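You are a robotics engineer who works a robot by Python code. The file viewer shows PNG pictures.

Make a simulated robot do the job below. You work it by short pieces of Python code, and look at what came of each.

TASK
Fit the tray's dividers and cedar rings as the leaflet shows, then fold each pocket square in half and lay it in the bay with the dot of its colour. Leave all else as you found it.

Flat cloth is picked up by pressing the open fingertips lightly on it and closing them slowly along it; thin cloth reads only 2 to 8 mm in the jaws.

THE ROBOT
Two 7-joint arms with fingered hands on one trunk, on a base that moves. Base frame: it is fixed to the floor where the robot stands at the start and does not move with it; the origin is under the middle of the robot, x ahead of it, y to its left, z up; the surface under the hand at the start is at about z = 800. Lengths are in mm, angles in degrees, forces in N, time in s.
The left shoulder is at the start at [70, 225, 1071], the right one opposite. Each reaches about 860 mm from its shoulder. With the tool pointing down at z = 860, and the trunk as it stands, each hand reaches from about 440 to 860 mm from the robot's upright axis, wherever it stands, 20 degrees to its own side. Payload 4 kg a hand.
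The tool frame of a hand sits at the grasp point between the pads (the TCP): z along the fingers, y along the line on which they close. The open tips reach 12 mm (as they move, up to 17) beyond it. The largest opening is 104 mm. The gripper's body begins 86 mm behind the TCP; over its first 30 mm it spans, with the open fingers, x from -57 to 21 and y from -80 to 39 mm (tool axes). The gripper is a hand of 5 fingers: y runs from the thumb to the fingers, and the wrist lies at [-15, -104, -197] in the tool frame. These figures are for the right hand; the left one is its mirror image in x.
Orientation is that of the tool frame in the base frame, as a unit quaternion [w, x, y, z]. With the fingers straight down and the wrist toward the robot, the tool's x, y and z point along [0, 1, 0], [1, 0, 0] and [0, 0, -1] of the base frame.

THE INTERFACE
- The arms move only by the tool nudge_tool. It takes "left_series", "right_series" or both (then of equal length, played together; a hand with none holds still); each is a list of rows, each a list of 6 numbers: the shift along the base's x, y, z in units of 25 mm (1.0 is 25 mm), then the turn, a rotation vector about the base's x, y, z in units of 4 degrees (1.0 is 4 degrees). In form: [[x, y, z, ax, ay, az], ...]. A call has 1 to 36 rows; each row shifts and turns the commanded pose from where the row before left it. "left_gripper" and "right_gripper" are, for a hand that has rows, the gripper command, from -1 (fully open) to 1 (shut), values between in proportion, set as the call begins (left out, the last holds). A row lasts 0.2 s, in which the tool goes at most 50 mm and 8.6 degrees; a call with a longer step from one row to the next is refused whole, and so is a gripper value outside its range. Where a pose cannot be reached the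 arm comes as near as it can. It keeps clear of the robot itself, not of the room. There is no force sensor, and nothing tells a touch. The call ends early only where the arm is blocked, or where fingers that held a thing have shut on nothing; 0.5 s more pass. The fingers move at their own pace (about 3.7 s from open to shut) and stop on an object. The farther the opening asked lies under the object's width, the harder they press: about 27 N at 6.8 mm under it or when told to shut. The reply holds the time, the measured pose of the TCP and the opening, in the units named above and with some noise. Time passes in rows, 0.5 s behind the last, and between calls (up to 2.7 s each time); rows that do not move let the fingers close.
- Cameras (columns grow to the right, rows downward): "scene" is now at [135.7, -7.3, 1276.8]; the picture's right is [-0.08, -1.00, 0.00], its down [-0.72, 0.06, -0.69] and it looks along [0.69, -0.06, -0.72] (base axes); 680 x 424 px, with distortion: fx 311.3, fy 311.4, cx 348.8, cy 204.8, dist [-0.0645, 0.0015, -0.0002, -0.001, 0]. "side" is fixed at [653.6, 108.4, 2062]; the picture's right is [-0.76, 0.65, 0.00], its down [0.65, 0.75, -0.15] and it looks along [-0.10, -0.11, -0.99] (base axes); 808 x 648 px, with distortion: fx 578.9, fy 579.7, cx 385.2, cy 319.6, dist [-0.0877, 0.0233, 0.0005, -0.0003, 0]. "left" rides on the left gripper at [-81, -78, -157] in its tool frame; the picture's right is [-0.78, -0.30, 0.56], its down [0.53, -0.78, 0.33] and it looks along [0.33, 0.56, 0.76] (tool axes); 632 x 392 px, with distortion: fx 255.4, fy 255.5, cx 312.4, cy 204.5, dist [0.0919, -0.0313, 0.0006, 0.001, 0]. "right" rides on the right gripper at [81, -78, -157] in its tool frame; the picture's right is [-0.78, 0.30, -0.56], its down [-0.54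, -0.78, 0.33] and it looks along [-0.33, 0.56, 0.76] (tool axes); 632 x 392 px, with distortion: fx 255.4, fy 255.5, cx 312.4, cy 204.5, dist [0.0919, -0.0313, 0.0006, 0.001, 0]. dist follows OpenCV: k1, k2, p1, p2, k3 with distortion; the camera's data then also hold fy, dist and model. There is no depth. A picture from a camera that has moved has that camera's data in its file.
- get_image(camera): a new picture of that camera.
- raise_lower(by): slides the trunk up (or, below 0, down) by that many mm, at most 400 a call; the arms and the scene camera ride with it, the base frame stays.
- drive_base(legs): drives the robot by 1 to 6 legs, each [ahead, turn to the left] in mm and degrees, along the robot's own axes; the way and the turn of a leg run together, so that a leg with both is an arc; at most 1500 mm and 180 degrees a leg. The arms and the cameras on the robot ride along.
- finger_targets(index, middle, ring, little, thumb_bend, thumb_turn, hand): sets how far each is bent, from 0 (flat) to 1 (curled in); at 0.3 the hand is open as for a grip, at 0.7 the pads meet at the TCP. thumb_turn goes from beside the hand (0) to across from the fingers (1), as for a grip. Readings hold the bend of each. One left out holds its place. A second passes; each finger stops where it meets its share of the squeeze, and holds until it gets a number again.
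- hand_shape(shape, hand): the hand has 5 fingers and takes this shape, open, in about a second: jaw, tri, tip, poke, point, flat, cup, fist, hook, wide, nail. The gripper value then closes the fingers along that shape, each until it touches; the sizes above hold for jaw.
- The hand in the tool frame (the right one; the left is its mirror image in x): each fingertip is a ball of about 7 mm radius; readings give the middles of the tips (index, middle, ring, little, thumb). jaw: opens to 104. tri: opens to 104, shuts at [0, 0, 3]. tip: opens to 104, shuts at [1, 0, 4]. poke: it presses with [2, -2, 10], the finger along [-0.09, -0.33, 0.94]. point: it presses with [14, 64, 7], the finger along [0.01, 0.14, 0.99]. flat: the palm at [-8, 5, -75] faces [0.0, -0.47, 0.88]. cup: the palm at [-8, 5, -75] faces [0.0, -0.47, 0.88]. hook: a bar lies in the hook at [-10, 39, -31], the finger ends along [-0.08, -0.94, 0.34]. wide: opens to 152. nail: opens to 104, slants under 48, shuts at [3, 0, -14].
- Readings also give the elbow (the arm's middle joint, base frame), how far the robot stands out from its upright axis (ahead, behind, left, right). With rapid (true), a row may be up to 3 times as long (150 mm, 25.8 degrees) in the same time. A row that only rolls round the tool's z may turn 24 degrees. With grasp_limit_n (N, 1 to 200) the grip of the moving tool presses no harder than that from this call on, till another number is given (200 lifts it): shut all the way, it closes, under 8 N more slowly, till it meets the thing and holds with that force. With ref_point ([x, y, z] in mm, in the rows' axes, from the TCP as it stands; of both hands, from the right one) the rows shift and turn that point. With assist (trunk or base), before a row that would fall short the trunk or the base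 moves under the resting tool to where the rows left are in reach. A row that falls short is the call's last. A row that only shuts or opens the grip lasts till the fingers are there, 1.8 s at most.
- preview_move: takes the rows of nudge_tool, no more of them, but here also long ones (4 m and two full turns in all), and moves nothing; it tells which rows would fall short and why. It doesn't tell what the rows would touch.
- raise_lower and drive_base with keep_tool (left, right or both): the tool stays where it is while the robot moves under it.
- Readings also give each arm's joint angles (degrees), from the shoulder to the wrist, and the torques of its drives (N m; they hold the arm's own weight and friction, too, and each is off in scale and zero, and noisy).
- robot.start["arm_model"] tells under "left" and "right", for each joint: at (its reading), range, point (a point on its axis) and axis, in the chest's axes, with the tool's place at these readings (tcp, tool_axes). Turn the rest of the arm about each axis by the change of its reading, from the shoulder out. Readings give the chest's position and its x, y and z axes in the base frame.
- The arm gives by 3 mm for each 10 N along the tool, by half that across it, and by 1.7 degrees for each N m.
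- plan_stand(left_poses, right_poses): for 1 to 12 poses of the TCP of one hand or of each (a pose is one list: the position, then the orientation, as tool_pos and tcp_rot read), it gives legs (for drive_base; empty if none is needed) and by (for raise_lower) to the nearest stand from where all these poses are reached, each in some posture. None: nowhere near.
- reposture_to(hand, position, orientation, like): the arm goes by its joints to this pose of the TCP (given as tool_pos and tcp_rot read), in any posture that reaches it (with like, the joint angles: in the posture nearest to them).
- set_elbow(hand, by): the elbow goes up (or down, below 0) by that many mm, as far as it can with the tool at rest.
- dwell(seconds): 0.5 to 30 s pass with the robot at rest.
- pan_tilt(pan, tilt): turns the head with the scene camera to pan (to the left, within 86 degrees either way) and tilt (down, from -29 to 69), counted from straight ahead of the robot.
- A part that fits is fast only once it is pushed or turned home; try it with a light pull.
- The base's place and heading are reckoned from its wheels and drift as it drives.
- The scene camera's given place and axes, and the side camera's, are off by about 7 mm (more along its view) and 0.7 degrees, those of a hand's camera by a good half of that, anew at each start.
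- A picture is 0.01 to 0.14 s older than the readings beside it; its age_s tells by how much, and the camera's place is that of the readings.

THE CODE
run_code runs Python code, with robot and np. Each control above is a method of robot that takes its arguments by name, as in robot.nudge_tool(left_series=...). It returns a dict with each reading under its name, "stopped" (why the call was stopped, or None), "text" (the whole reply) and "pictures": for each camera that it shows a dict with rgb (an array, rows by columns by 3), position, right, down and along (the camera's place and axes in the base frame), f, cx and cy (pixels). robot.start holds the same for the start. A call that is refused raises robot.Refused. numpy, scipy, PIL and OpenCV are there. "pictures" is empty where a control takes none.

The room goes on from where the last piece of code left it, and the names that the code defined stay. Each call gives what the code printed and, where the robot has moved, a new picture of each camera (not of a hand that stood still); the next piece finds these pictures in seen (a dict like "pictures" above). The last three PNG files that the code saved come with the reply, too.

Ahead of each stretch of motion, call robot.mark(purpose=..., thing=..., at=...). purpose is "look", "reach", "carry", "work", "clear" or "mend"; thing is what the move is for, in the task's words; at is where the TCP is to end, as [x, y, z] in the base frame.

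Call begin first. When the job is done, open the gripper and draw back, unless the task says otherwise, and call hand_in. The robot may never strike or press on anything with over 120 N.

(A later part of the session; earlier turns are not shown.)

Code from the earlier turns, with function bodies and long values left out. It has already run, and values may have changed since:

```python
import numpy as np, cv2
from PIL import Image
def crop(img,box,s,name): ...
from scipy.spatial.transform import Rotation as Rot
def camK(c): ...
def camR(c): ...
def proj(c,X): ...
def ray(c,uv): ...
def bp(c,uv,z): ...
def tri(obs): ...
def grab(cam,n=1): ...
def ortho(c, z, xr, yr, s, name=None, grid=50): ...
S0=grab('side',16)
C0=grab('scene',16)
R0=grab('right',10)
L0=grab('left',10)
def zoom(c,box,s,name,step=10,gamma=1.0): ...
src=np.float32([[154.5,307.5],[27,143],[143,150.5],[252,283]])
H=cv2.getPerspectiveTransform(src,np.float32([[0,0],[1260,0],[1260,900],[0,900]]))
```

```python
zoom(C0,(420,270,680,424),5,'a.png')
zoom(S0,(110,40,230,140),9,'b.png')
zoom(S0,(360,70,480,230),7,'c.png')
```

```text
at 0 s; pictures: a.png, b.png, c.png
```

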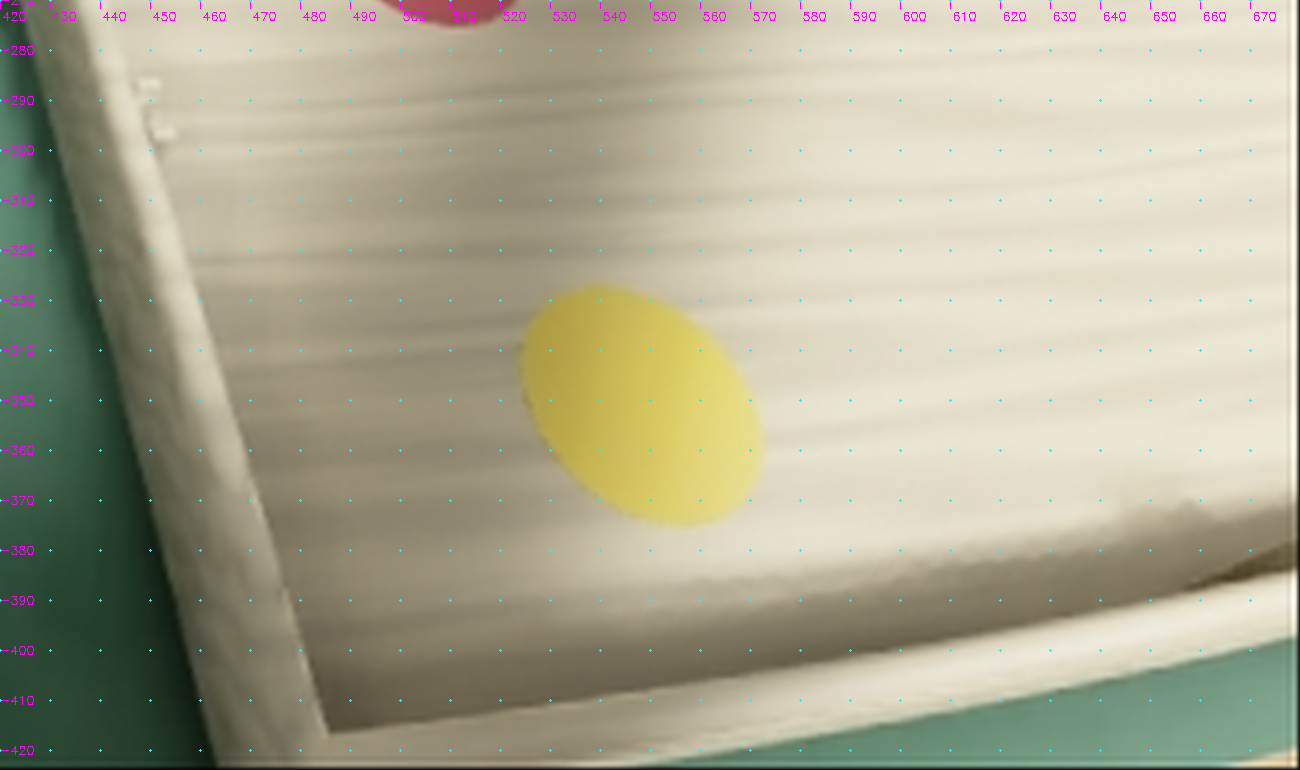

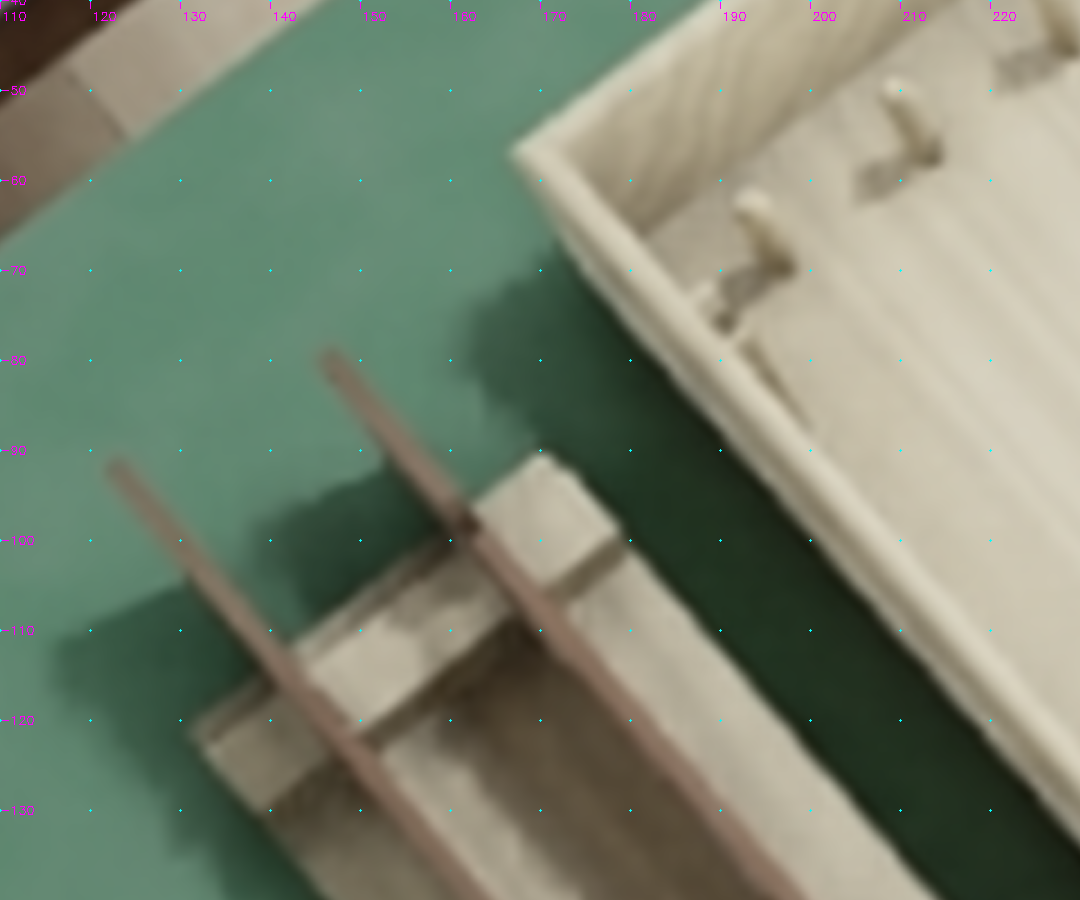

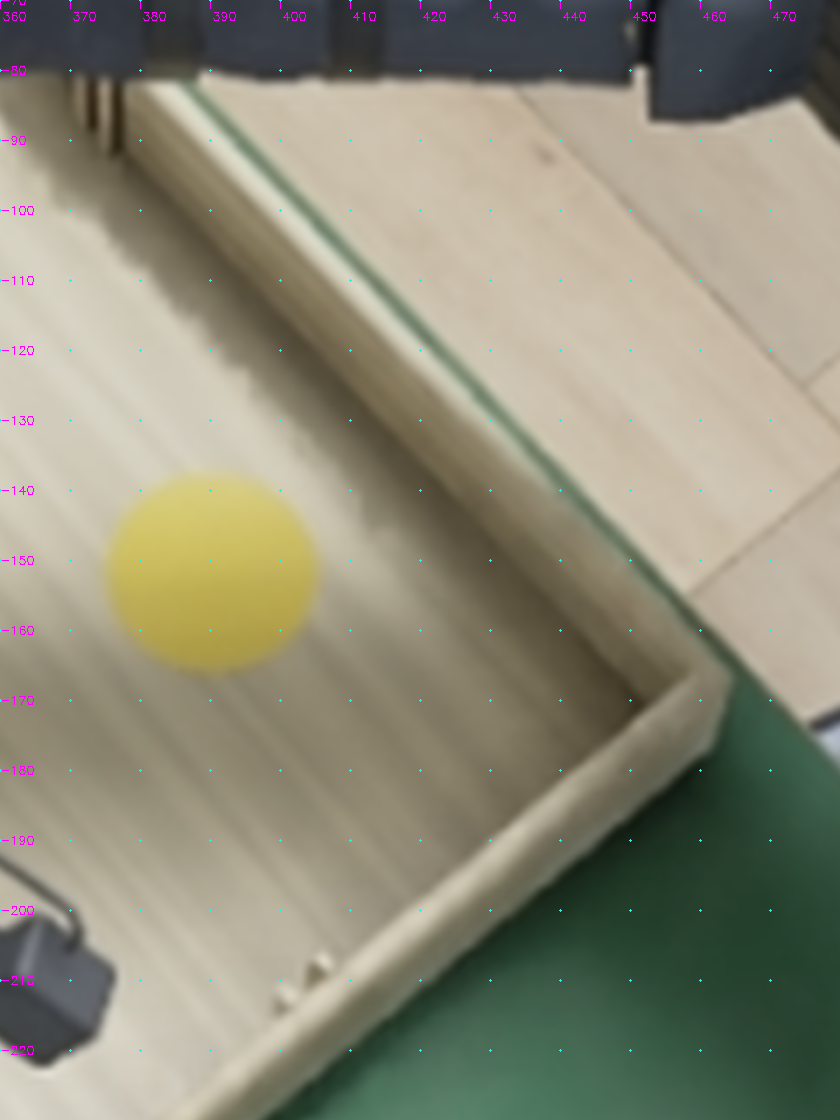

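```python
rings0={'r1':(430,15),'r2':(568,14),'r3':(671,-92),'r4':(836,-170),'r5':(830,118),'r6':(798,227)}
def tiles(items,half,s,name,cols=6):
    ims=[]
    for lab,c,uv in items:
        u,v=int(round(uv[0])),int(round(uv[1]))
        im=zoom(c,(u-half,v-half,u+half,v+half),s,None,step=10)
        cv2.putText(im,lab,(5,im.shape[0]-6),0,0.5,(255,255,0),1)
        ims.append(im)
    while len(ims)%cols: ims.append(np.zeros_like(ims[0]))
    rows=[np.hstack(ims[i:i+cols]) for i in range(0,len(ims),cols)]
    Image.fromarray(np.vstack(rows)).save(name)
def vis(c,uv,m=3): return m<uv[0]<c['rgb'].shape[1]-m and m<uv[1]<c['rgb'].shape[0]-m
it=[]
for cn,c in [('S',S0),('C',C0)]:
    for k,(x,y) in rings0.items():
        uv=proj(c,[x,y,814])[0]
        it.append((cn+k,c,uv))
tiles(it,15,10,'a.png',4)
it=[]
for cn,c in [('R',R0),('L',L0)]:
    for k,(x,y) in rings0.items():
        uv=proj(c,[x,y,814])[0]
        if vis(c,uv): it.append((cn+k,c,uv))
tiles(it,30,6,'b.png',4)
cor={'b_fr':(716,71),'b_fl':(729,318),'b_nr':(465,87),'b_nl':(481,335),'r_fr':(435,81),'r_fl':(432,328),'p_fr':(729,380),'p_nr':(478,376),'y_fr':(431,373)}
it=[]
for cn,c in [('S',S0),('C',C0),('R',R0),('L',L0)]:
    for k,(x,y) in cor.items():
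        uv=proj(c,[x,y,800])[0]
        if vis(c,uv): it.append((cn+k,c,uv))
tiles(it,12,10,'c.png',6)
```

```text
at 0 s; pictures: a.png, b.png, c.png
```

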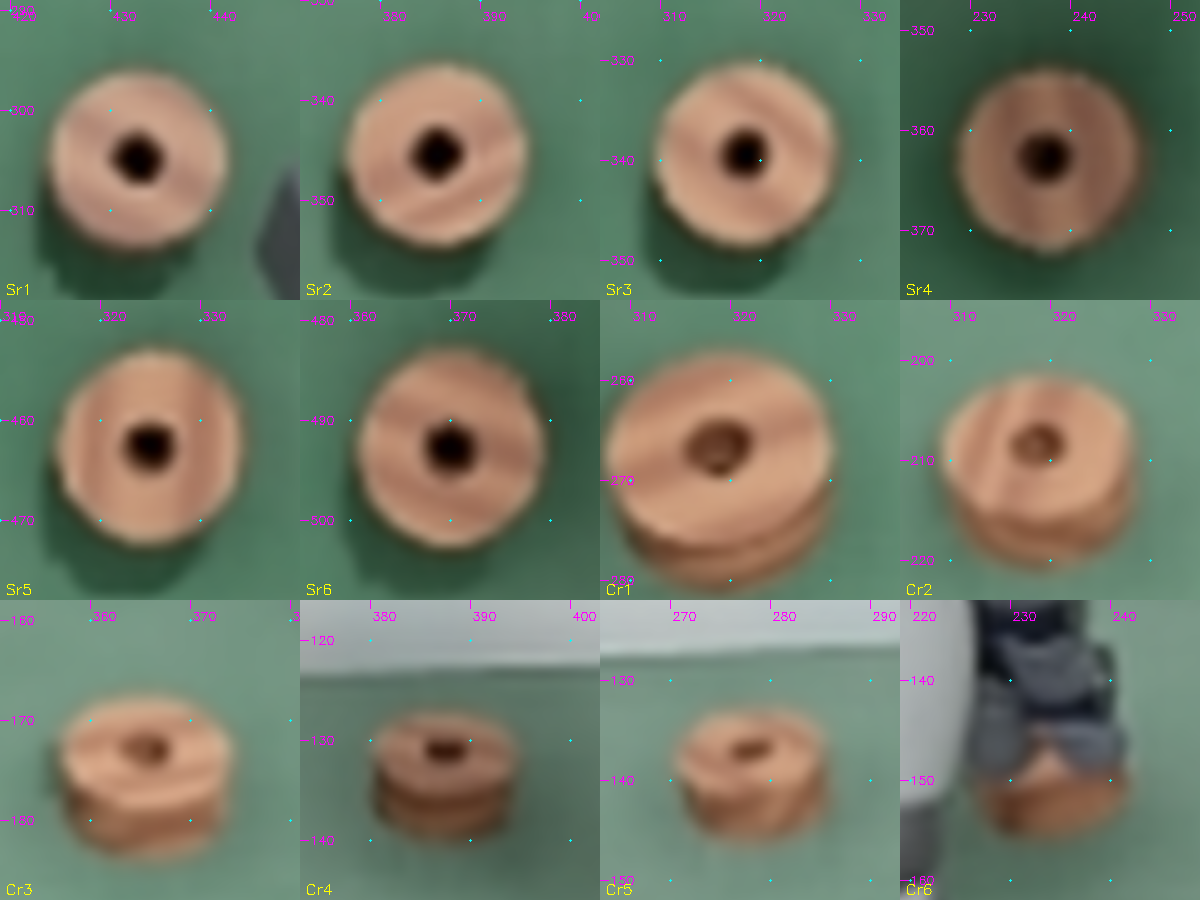

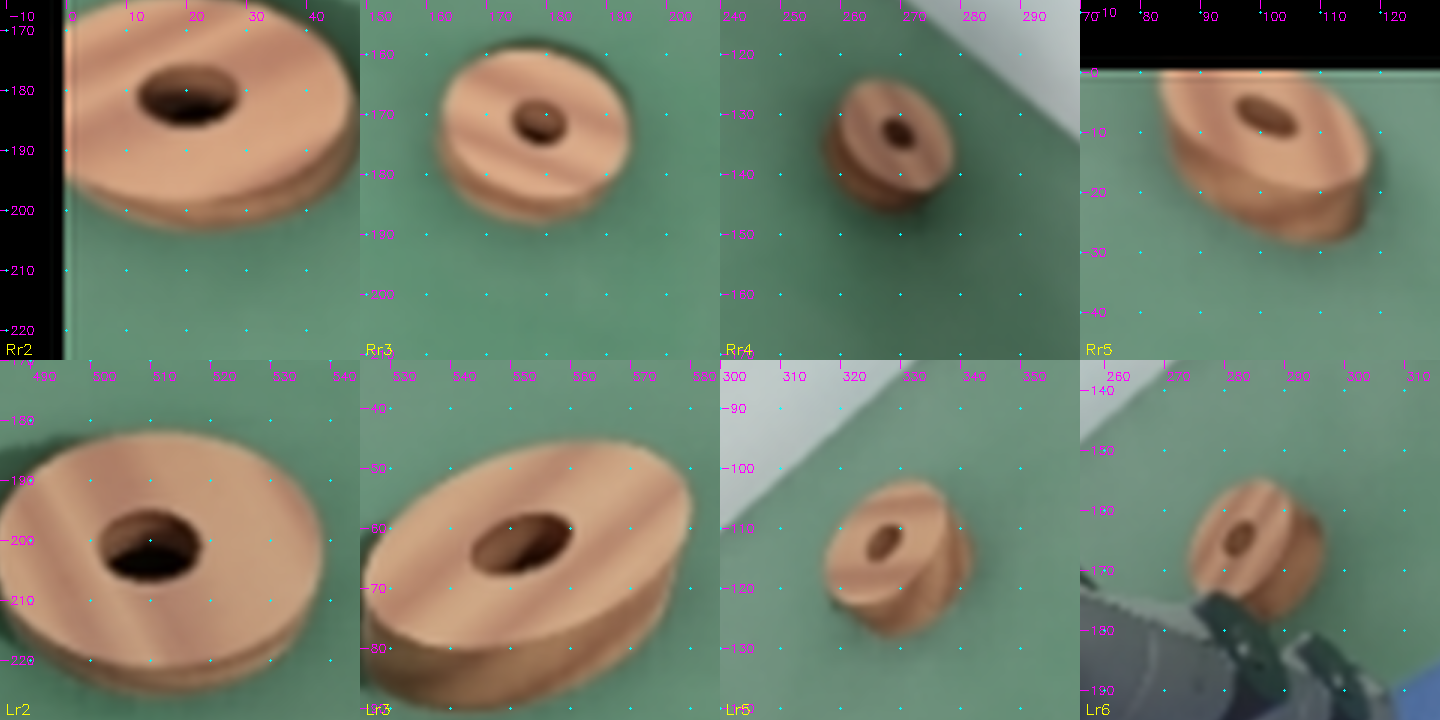

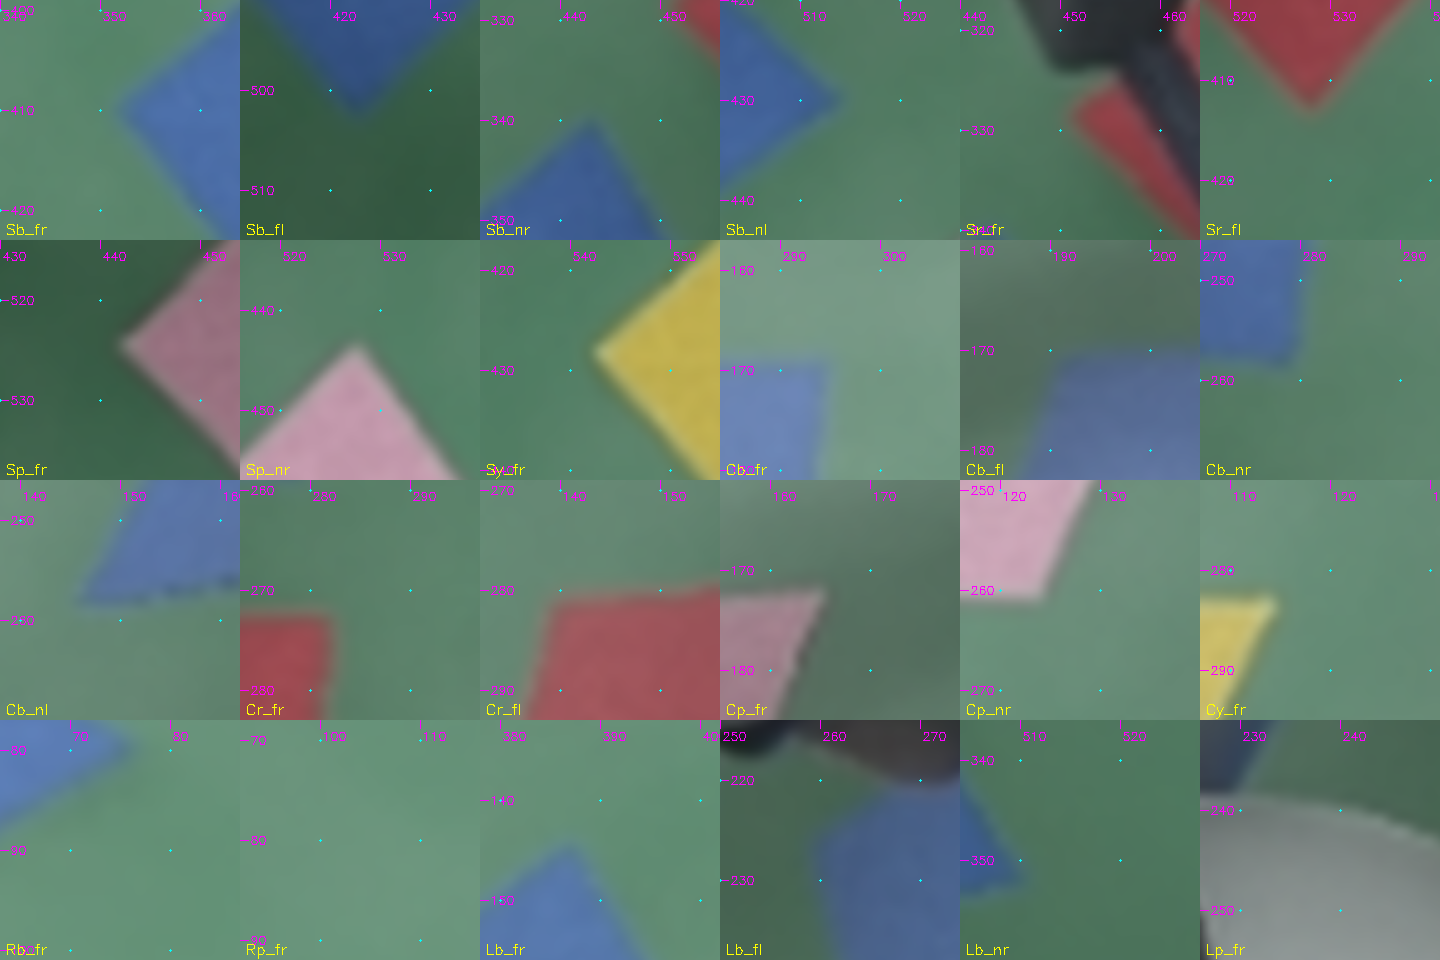

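```python
from scipy.optimize import least_squares
def grab(cam,n=1):
    ims=[];ps=[];Rs=[]
    for i in range(n):
        r=robot.get_image(camera=cam); c=dict(r['pictures'][cam]); ims.append(c['rgb'].astype(np.float32)); ps.append(c['position']); Rs.append(camR(c))
    c['rgb']=np.clip(np.mean(ims,0)+.5,0,255).astype(np.uint8)
    U,_,Vt=np.linalg.svd(np.mean(Rs,0)); R=U@Vt
    c['position']=np.mean(ps,0); c['right'],c['down'],c['along']=R; c['cam']=cam; c['pstd']=np.std(ps,0)
    return c
S0=grab('side',16); C0=grab('scene',16); R0=grab('right',12); L0=grab('left',12)
print(R0['pstd'],C0['pstd'],R0['position'],C0['position'])
def corr(c,d):
    R=camR(c); c2=dict(c)
    c2['position']=c['position']+R.T@d[:3]
    R2=Rot.from_rotvec(np.radians(d[3:6])).as_matrix().T@R
    c2['right'],c2['down'],c2['along']=R2
    return c2
VIEWS={'S0':S0,'C0':C0,'R0':R0,'L0':L0}
OBS=[]
def ob(v,**k):
    for n,uv in k.items(): OBS.append((v,n,np.array(uv,float)))
ob('S0',r1=(432.8,304.8),r2=(385.7,345.4),r3=(318.5,339.4),r4=(237.5,362.7),r5=(324.9,462.6),r6=(370.0,492.8),
   b_fr=(351.6,410.0),b_fl=(422.7,503),b_nr=(443.3,339.6),b_nl=(514.3,430),r_fr=(450.7,328.5),r_fl=(528,413.6),p_fr=(441.7,524.5),p_nr=(527.7,443),y_fr=(542,428.2),
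   t_fl_top=(348.3,264.2),t_fl_bot=(349.5,269.7),t_fr_top=(166.6,56.8),t_nl_in=(458.8,166.3),ld_l_top=(319.6,282.0),ld_r_top=(146.2,79),s2_r_top=(122.6,91.2),s1_l_top=(301.2,303.2),
   rack_nl=(324.6,267.5),leaf_bl=(252.5,283))
ob('C0',r1=(318.8,266.7),r2=(318.8,208.4),r3=(365.6,172.9),r4=(387.5,131.0),r5=(278.1,137.0),
   b_fr=(295.3,169),b_fl=(191.2,170.7),b_nr=(279,258.8),b_nl=(145.5,258.6),r_fr=(282.4,272.5),r_fl=(139,281.3),p_fr=(165.7,171.8),p_nr=(124.2,261),y_fr=(115,282.7),
   t_fl_top=(417.6,208.7),t_fl_bot=(412.3,228),t_nl_in=(485.7,417),ld_l_top=(415.2,182.3),s2_r_top=(668.3,155.5),s1_l_top=(403.7,163.7),ld_r_top=(683,171.8))
OBS.pop()
ob('R0',r2=(20.3,180.8),r3=(178.8,171.3),r4=(269.8,133.1),r5=(101,7.3),b_fr=(77,79.8),t_fl_top=(168.5,297),ld_l_top=(214.2,244.6),s1_l_top=(229.5,203),rack_nl=(209.5,282.3),leaf_bl=(292,225.7))
ob('L0',r2=(510,200.9),r3=(551.9,62.5),r5=(327.2,112.5),r6=(282.6,164.9),b_fr=(387.2,144),b_nr=(510.8,352.2))
CAL={k:np.zeros(6) for k in ['side','scene','left','right']}
PRI={'side':np.array([5,5,9,.5,.5,.5]),'scene':np.array([5,5,9,.5,.5,.5]),'left':np.array([3,3,5,.3,.3,.3]),'right':np.array([3,3,5,.3,.3,.3])}
PT={}
def BA(verbose=True):
    names=sorted(set(n for _,n,_ in OBS)); 
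    names=[n for n in names if sum(o[1]==n for o in OBS)>1 or n[:2] in('b_','r_','p_','y_')]
    for n in names:
        if n not in PT: PT[n]=tri([(VIEWS[v],uv) for v,m,uv in OBS if m==n])[0]
    cams=list(CAL); vs=list(VIEWS)
    x0=np.concatenate([CAL[k] for k in cams]+[np.zeros(6*len(vs))]+[PT[n] for n in names]+[[800,815]])
    o1=24+6*len(vs)
    def res(x,ret=False):
        cal={k:x[6*i:6*i+6] for i,k in enumerate(cams)}
        cv={v:corr(VIEWS[v],cal[VIEWS[v]['cam']]+x[24+6*i:30+6*i]) for i,v in enumerate(vs)}
        pt={n:x[o1+3*i:o1+3*i+3] for i,n in enumerate(names)}
        r=[cal[k]/PRI[k] for k in cams]
        for i,v in enumerate(vs): r.append(x[24+6*i:30+6*i]/(np.array([.5,.5,.5,.08,.08,.08])*(0.01 if VIEWS[v]['cam']=='side' else 1)))
        e=[]
        for v,n,uv in OBS:
            if n in pt: d=proj(cv[v],pt[n])[0]-uv; r.append(d/(.25 if n[0]=='r' and n[1].isdigit() else .5)); e.append((v,n,d))
        for n in names:
            if n[:2] in('b_','r_','p_','y_'): r.append([(pt[n][2]-x[-2]-1)/.7])
            if n[0]=='r' and n[1].isdigit(): r.append([(pt[n][2]-x[-1])/.1])
        r.append([(pt['t_fl_bot'][2]-x[-2])/.3,(pt['leaf_bl'][2]-x[-2])/1])
        if ret: return cal,pt,e
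        return np.concatenate(r)
    s=least_squares(res,x0,loss='soft_l1')
    cal,pt,e=res(s.x,True); CAL.update(cal); PT.update(pt)
    sd=np.sqrt(np.diag(np.linalg.inv(s.jac.T@s.jac)))
    if verbose:
        for i,k in enumerate(cams): print(k,CAL[k].round(2),sd[6*i:6*i+6].round(2))
        for i,n in enumerate(names): print(n,PT[n].round(1),sd[o1+3*i:o1+3*i+3].round(1))
        print('table,ringtop',s.x[-2:]); print([(v,n,d.round(1)) for v,n,d in e if np.linalg.norm(d)>.8])
BA()
def cc(c): return corr(c,CAL[c['cam']])
```

```text
[1.13686838e-13 2.84217094e-14 2.27373675e-13] [2.84217094e-14 1.77635684e-15 2.27373675e-13] [ 494.7 -133.3 1192.4] [ 135.7   -7.3 1276.8]
side [-0.22  0.6  -3.73 -0.24  0.18  0.25] [4.14 4.21 8.76 0.22 0.21 0.22]
scene [-0.12 -1.82  8.5   0.38 -0.37 -0.36] [2.68 3.4  4.43 0.15 0.2  0.19]
left [-0.6  -1.82  2.39  0.05 -0.19  0.  ] [2.51 2.77 4.18 0.23 0.19 0.21]
right [-1.27  4.46 -4.74 -0.3  -0.08 -0.14] [2.57 3.07 3.95 0.21 0.21 0.2 ]
b_fl [732.  323.4 805. ] [4.9 4.5 5.7]
b_fr [718.   75.3 804.9] [4.7 2.8 5.7]
b_nl [482.3 339.8 805.2] [3.8 4.4 5.7]
b_nr [467.5  93.2 805. ] [3.5 2.7 5.7]
ld_l_top [ 590.9 -173.1  859.4] [4.  3.  5.6]
leaf_bl [ 702.5 -281.2  804.2] [4.8 3.9 5.8]
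p_fr [731.7 383.9 805.2] [5.  5.  5.7]
p_nr [479.4 379.2 805.1] [3.8 4.8 5.7]
r1 [435.3  21.3 820.4] [3.5 2.5 5.5]
r2 [571.   20.2 820.4] [3.8 2.5 5.5]
r3 [671.9 -85.1 820.4] [4.3 2.7 5.5]
r4 [ 837.1 -161.9  820.4] [5.6 3.2 5.5]
r5 [831.3 122.8 820.4] [5.5 3.2 5.5]
r6 [800.5 232.2 820.4] [5.3 3.8 5.5]
r_fl [435.4 334.3 805. ] [3.7 4.4 5.7]
r_fr [438.   85.3 805. ] [3.6 2.7 5.7]
rack_nl [ 558.5 -199.8  810.7] [3.9 3.3 7.8]
s1_l_top [ 650.  -162.1  860.3] [4.3 3.  5.4]
s2_r_top [ 644.4 -815.3  859.9] [5.4 8.8 5.8]
t_fl_bot [ 519.9 -160.8  804.1] [3.8 3.  5.7]
t_fl_top [ 519.9 -161.1  859.4] [3.6 2.9 5.4]
t_nl_in [ 191.6 -168.7  858.7] [4.2 3.2 6.1]
y_fr [434.3 377.2 805.1] [3.8 4.7 5.7]
table,ringtop [804.08132938 820.42660165]
[('S0', 'ld_l_top', array([-0.7, -0.6]))]
at 0 s; pictures: none, as the robot has not moved
```

```python
def Rq(q): return Rot.from_quat([q[1],q[2],q[3],q[0]])
def toq(R): q=R.as_quat(); return [q[3],q[0],q[1],q[2]]
AM=robot.start['arm_model']
def fk(hand,q,chest=None,full=False):
    m=AM[hand]; R=np.eye(3); t=np.zeros(3); pts=[];axs=[]
    for i in range(7):
        p=np.array(m['point'][i]); a=np.array(m['axis'][i]); a=a/np.linalg.norm(a)
        pts.append(R@p+t); axs.append(R@a)
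        Ri=Rot.from_rotvec(a*np.radians(q[i]-m['at'][i])).as_matrix()
        t=t+R@(p-Ri@p); R=R@Ri
    P=R@np.array(m['tcp'])+t; Rt=R@np.array(m['tool_axes']).T
    if chest is not None:
        cp,cR=chest; P=cp+cR@P; Rt=cR@Rt; pts=[cp+cR@p for p in pts]; axs=[cR@a for a in axs]
    return (P,Rt,pts,axs) if full else (P,Rt)
st=robot.start
def chest_of(r): return np.array(r['chest position']),np.array(r['chest axes']).T
# nominal camera in tool frame
for h,c in [('right',R0),('left',L0)]:
    P_,Rt,pts,axs=fk(h,st[h+'_joint angles'],chest_of(st),True)
    print(h,P_,st[h+'_tool_pos'],'wrist in tool',Rt.T@(pts[5]-P_))
    Rr=Rq(st[h+'_tcp_rot']).as_matrix()
    print(' cam in tool',Rr.T@(c['position']-st[h+'_tool_pos']),(camR(c)@Rr).round(4))
def draw_sphere(im,c,X,r,box,s,col=(255,0,0)):
    d=np.array(X)-c['position']; D=np.linalg.norm(d); d/=D
    a=np.cross(d,[.3,.2,1]);a/=np.linalg.norm(a);b=np.cross(d,a)
    th=np.linspace(0,2*np.pi,48); rr=r*np.sqrt(1-r*r/D/D)
    Q=X-d*r*r/D+rr*(np.outer(np.cos(th),a)+np.outer(np.sin(th),b))
    for u in proj(c,Q): cv2.circle(im,(int(round((u[0]-box[0])*s)),int(round((u[1]-box[1])*s))),1,col,-1)
ims=[]
for c,box,s in [(S0,(250,100,390,280),5),(S0,(400,290,540,470),5)]:
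    im=zoom(c,box,s)
    for h in ['left','right']:
        P_,Rt,pts,axs=fk(h,st[h+'_joint angles'],chest_of(st),True)
        draw_sphere(im,cc(c),pts[5],42,box,s)
        for f in st[h+'_fingertips']: draw_sphere(im,cc(c),P_+Rt@f,7,box,s)
    ims.append(im)
Image.fromarray(np.hstack(ims)).save('a.png')
box=(80,20,280,210);s=6;im=zoom(C0,box,s)
for h in ['left']:
    P_,Rt,pts,axs=fk(h,st[h+'_joint angles'],chest_of(st),True)
    draw_sphere(im,cc(C0),pts[5],42,box,s)
    for f in st[h+'_fingertips']: draw_sphere(im,cc(C0),P_+Rt@f,7,box,s)
Image.fromarray(im).save('b.png')
ims=[]
for h,c,box in [('right',R0,(250,140,400,370)),('left',L0,(230,150,380,380))]:
    s=5;im=zoom(c,box,s);P_,Rt=fk(h,st[h+'_joint angles'],chest_of(st))
    for f in st[h+'_fingertips']: draw_sphere(im,cc(c),P_+Rt@f,7,box,s); draw_sphere(im,c,P_+Rt@f,7,box,s,(0,255,0))
    ims.append(im)
Image.fromarray(np.hstack(ims)).save('c.png')
```

```text
right [ 571.37607512 -214.87832045 1035.04735455] [571.7, -214.7, 1034.8] wrist in tool [ -15.0585     -104.35260418 -197.31901789]
 cam in tool [  81.40429248  -77.45302986 -157.37563131] [[-0.7755  0.2974 -0.5569]
 [-0.5362 -0.776   0.3322]
 [-0.3333  0.5562  0.7612]]
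left [560.17015419 160.9845307  947.84253289] [560.4, 161.2, 947.4] wrist in tool [  15.06167683 -104.47593053 -197.26275804]
 cam in tool [ -81.5  -77.5 -158. ] [[-0.7766 -0.2954  0.5565]
 [ 0.534  -0.7773  0.3327]
 [ 0.3343  0.5555  0.7613]]
Traceback (most recent call last):
  File "code8", line 32, in <module>
    im=zoom(c,box,s)
TypeError: zoom() missing 1 required positional argument: 'name'
at 0 s; pictures: none, as the robot has not moved
```

```python
zoom.__defaults__=(None,10,1.0)
ims=[]
for c,box,s in [(S0,(250,100,390,280),5),(S0,(400,290,540,470),5)]:
    im=zoom(c,box,s)
    for h in ['left','right']:
        P_,Rt,pts,axs=fk(h,st[h+'_joint angles'],chest_of(st),True)
        draw_sphere(im,cc(c),pts[5],42,box,s)
        for f in st[h+'_fingertips']: draw_sphere(im,cc(c),P_+Rt@f,7,box,s)
    ims.append(im)
Image.fromarray(np.hstack(ims)).save('a.png')
box=(80,20,280,210);s=6;im=zoom(C0,box,s)
for h in ['left']:
    P_,Rt,pts,axs=fk(h,st[h+'_joint angles'],chest_of(st),True)
    draw_sphere(im,cc(C0),pts[5],42,box,s)
    for f in st[h+'_fingertips']: draw_sphere(im,cc(C0),P_+Rt@f,7,box,s)
Image.fromarray(im).save('b.png')
ims=[]
for h,c,box in [('right',R0,(250,140,400,370)),('left',L0,(230,150,380,380))]:
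    s=5;im=zoom(c,box,s);P_,Rt=fk(h,st[h+'_joint angles'],chest_of(st))
    for f in st[h+'_fingertips']: draw_sphere(im,cc(c),P_+Rt@f,7,box,s); draw_sphere(im,c,P_+Rt@f,7,box,s,(0,255,0))
    ims.append(im)
Image.fromarray(np.hstack(ims)).save('c.png')
```

```text
at 0 s; pictures: a.png, b.png, c.png
```

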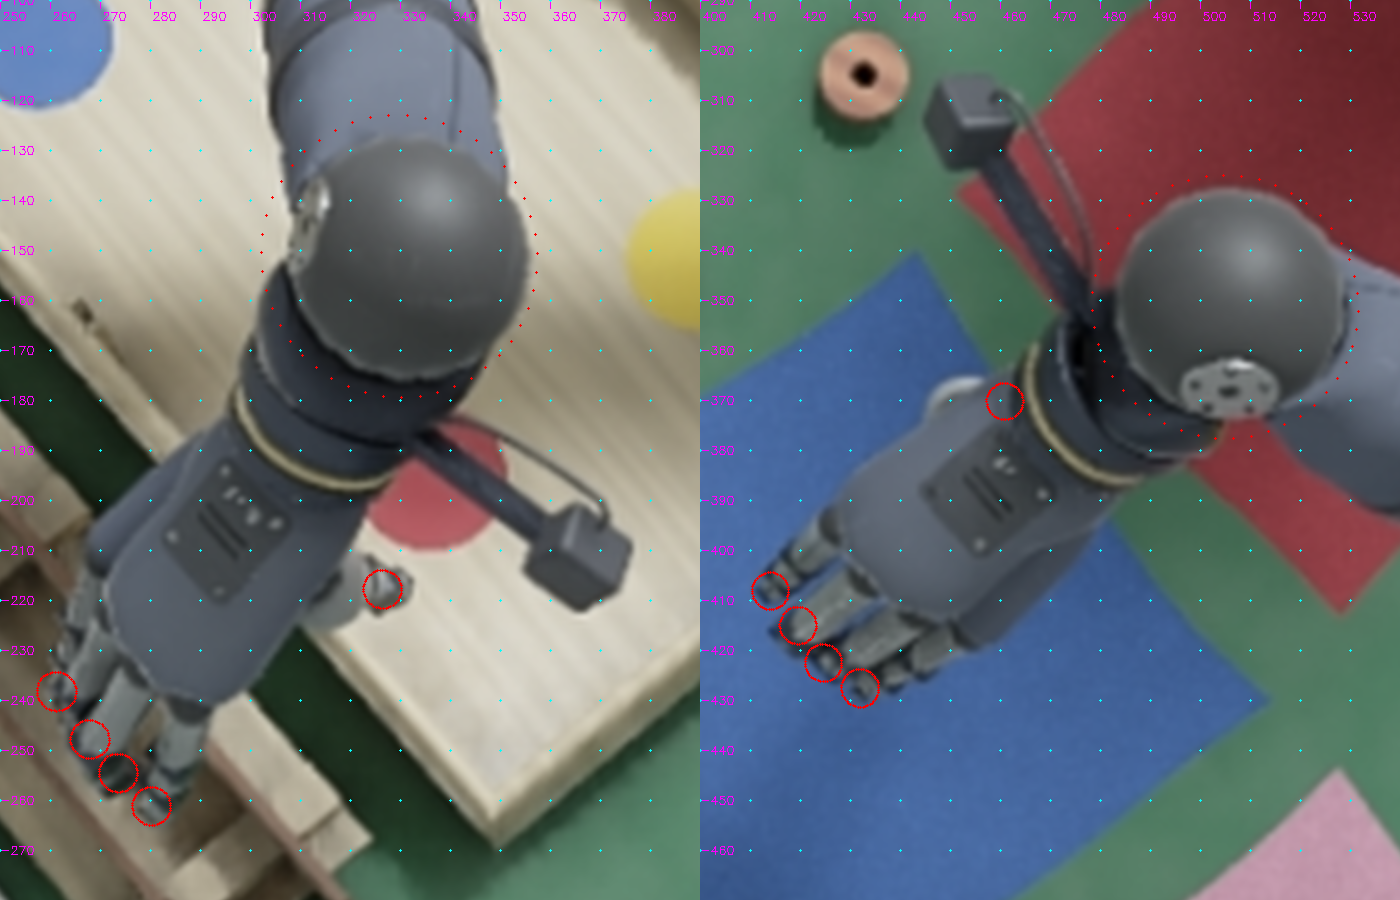

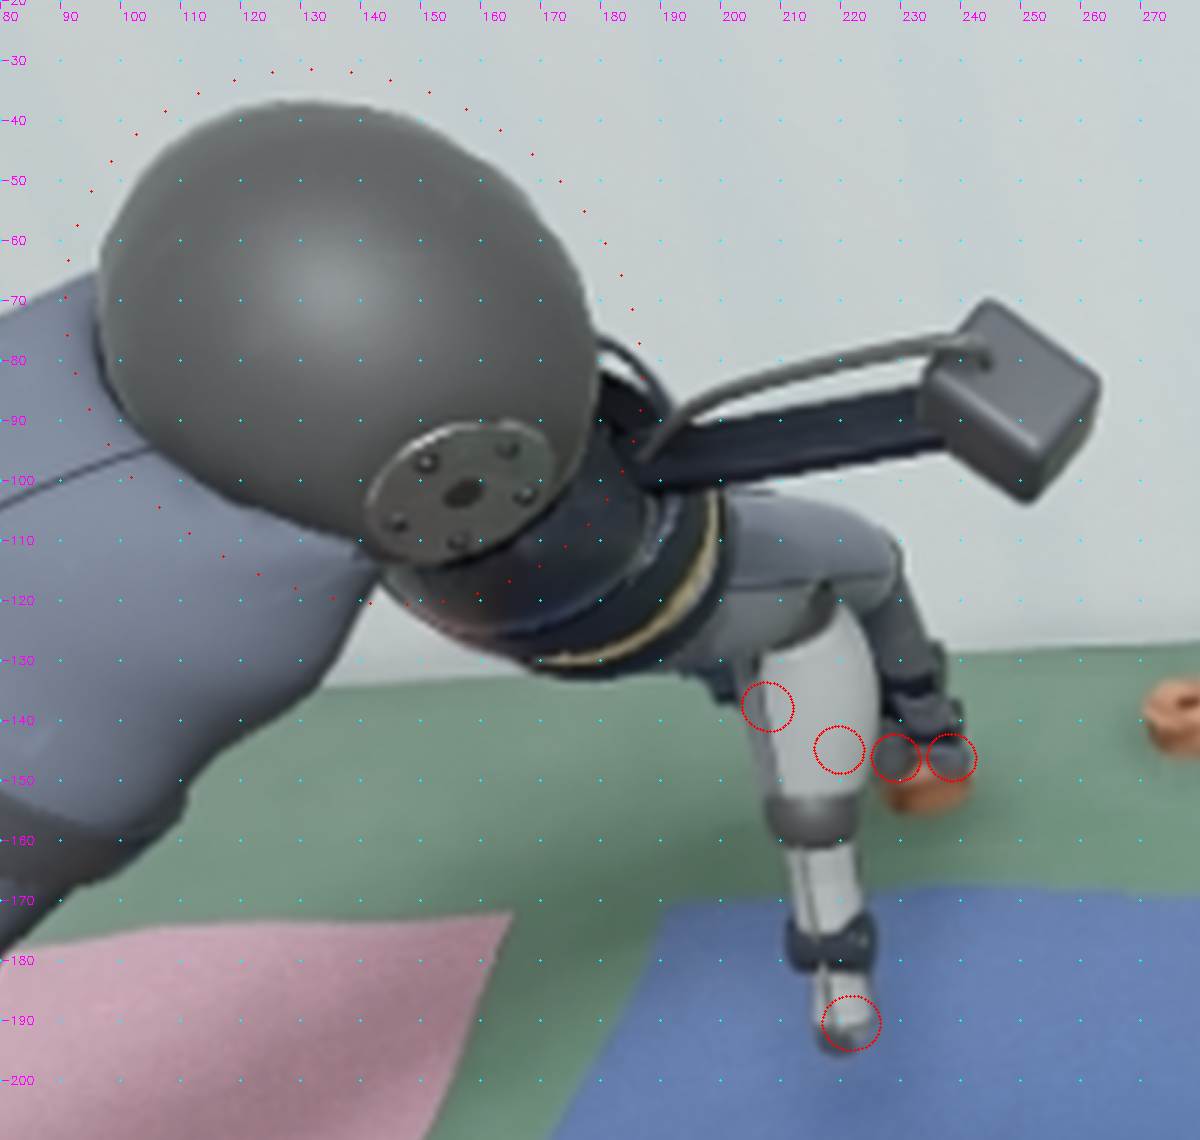

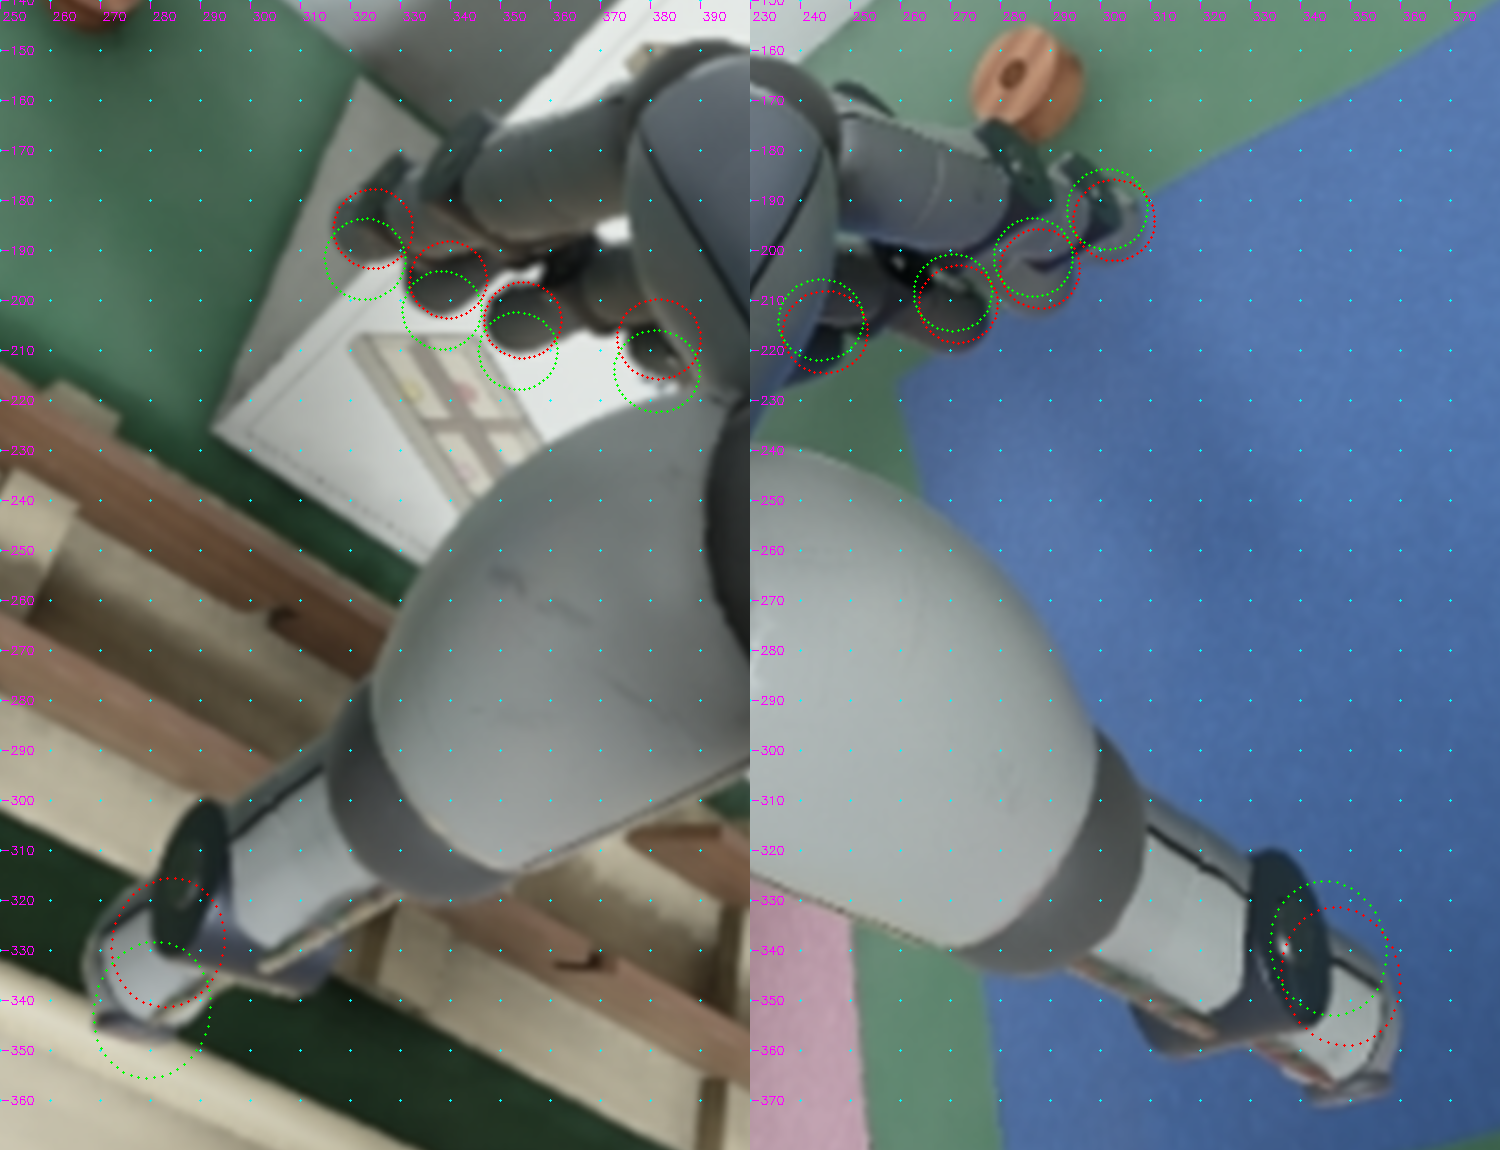

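```python
from scipy.ndimage import map_coordinates
WR={'right':np.array([-15.06,-104.4,-197.3]),'left':np.array([15.06,-104.4,-197.3])}
def sph_pts(c,X,r,th):
    d=np.array(X)-c['position']; D=np.linalg.norm(d); d=d/D
    a=np.cross(c['down'],d);a/=np.linalg.norm(a);b=np.cross(d,a)
    rr=r*np.sqrt(1-r*r/D/D)
    return proj(c,X-d*r*r/D+rr*(np.outer(np.cos(th),a)+np.outer(np.sin(th),b)))
def edge_search(img,p,n,w=3.,mn=6):
    t=np.arange(-w-1,w+1.01,.25); out=[]
    f=img.astype(np.float32)
    for pi,ni in zip(p,n):
        tg=np.array([-ni[1],ni[0]]); prof=0
        for o in(-.7,0,.7):
            q=pi+np.outer(t,ni)+o*tg
            prof=prof+np.stack([map_coordinates(f[...,k],[q[:,1],q[:,0]],order=1,mode='nearest') for k in range(3)],1)/3
        lum=prof@np.array([.299,.587,.114])
        g=np.abs(lum[4:]-lum[:-4]); tt=t[2:-2]
        g=np.convolve(g,np.ones(3)/3,'same'); j=np.argmax(g)
        if g[j]<mn or j<2 or j>len(g)-3: out.append([np.nan,np.nan]); continue
        lo=max(0,j-4);hi=min(len(g),j+5); wt=np.clip(g[lo:hi]-.6*g[j],0,None)
        out.append(pi+ni*(wt@tt[lo:hi])/wt.sum())
    return np.array(out)
def rays(c,uv):
    p=cv2.undistortPointsIter(np.array(uv,float).reshape(-1,1,2),camK(c),np.array(c['dist'],float),None,None,(3,50,1e-9))[:,0]
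    d=np.c_[p,np.ones(len(p))]; return d/np.linalg.norm(d,axis=1)[:,None]   # camera axes
SPH=[]
def add_sphere(v,X,r=36.5,show=None,w=3.5):
    c=cc(VIEWS[v]); th=np.linspace(0,2*np.pi,72,endpoint=False); X=np.array(X,float)
    Xc=X.copy(); rr=r
    for itn in range(3):
        p=sph_pts(c,Xc,rr,th); n=sph_pts(c,Xc,rr+1,th)-p; n/=np.linalg.norm(n,axis=1)[:,None]
        e=edge_search(c['rgb'],p,n,w if itn==0 else 1.5); ok=~np.isnan(e[:,0]); e=e[ok]
        D=rays(c,e)@camR(c)
        f=lambda x:np.linalg.norm(np.cross(X+x[0]*c['right']+x[1]*c['down']-c['position'],D),axis=1)-x[2]
        s=least_squares(f,[0,0,rr],loss='cauchy',f_scale=.3); Xc=X+s.x[0]*c['right']+s.x[1]*c['down']; rr=s.x[2]
    inl=np.abs(f(s.x))<.6
    SPH.append((v,X,rays(c,e[inl])))
    print(v,'shift',s.x.round(2),'inliers',inl.sum())
    u=proj(c,X)[0]; h=int(np.ptp(p[:,0])*.65); box=(int(u[0])-h,int(u[1])-h,int(u[0])+h,int(u[1])+h); sc=400/(2*h)
    im=zoom(c,box,sc,None,0)
    for q,o in zip(e,inl): cv2.circle(im,(int((q[0]-box[0])*sc),int((q[1]-box[1])*sc)),2,(0,255,0) if o else (255,0,0),-1)
    return cv2.resize(im,(400,400))
CT={'right':(np.array([81.45,-77.5,-157.7]),None),'left':(np.array([-81.45,-77.5,-157.7]),None)}
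Rct=np.array([[-0.7760,0.2964,-0.5567],[-0.5351,-0.7767,0.3324],[-0.3338,0.5558,0.7613]]);U,_,Vt=np.linalg.svd(Rct);Rct=U@Vt
Mx=np.diag([-1,1,1.]); RCT={'right':Rct,'left':np.diag([-1,1,1.])@Rct@Mx}
def tool_from_cam(c):
    h=c['cam']; Rt=camR(c).T@RCT[h]; return c['position']-Rt@CT[h][0],Rt
for c in (R0,L0): print(tool_from_cam(c))
W={h:(lambda p,R:p+R@WR[h])(*tool_from_cam(c)) for h,c in [('right',R0),('left',L0)]}
ims=[add_sphere('S0',W['right']),add_sphere('S0',W['left']),add_sphere('C0',W['left'])]
Image.fromarray(np.hstack(ims)).save('a.png')
```

```text
(array([ 571.84713445, -214.68981842, 1034.4960431 ]), array([[ 0.00155526,  0.99999776, -0.0014332 ],
       [ 0.99999814, -0.00155363,  0.00114417],
       [ 0.00114194, -0.00143498, -0.99999832]]))
(array([560.32172106, 161.19706267, 947.68586498]), array([[-1.25361275e-03,  9.99999203e-01,  1.51487644e-04],
       [ 9.99999164e-01,  1.25366075e-03, -3.17234868e-04],
       [-3.17424529e-04,  1.51089828e-04, -9.99999938e-01]]))
S0 shift [ 2.81 -0.18 36.41] inliers 44
S0 shift [ 2.06 -1.43 37.06] inliers 51
C0 shift [-1.75 -0.97 36.66] inliers 51
at 0 s; pictures: a.png
```

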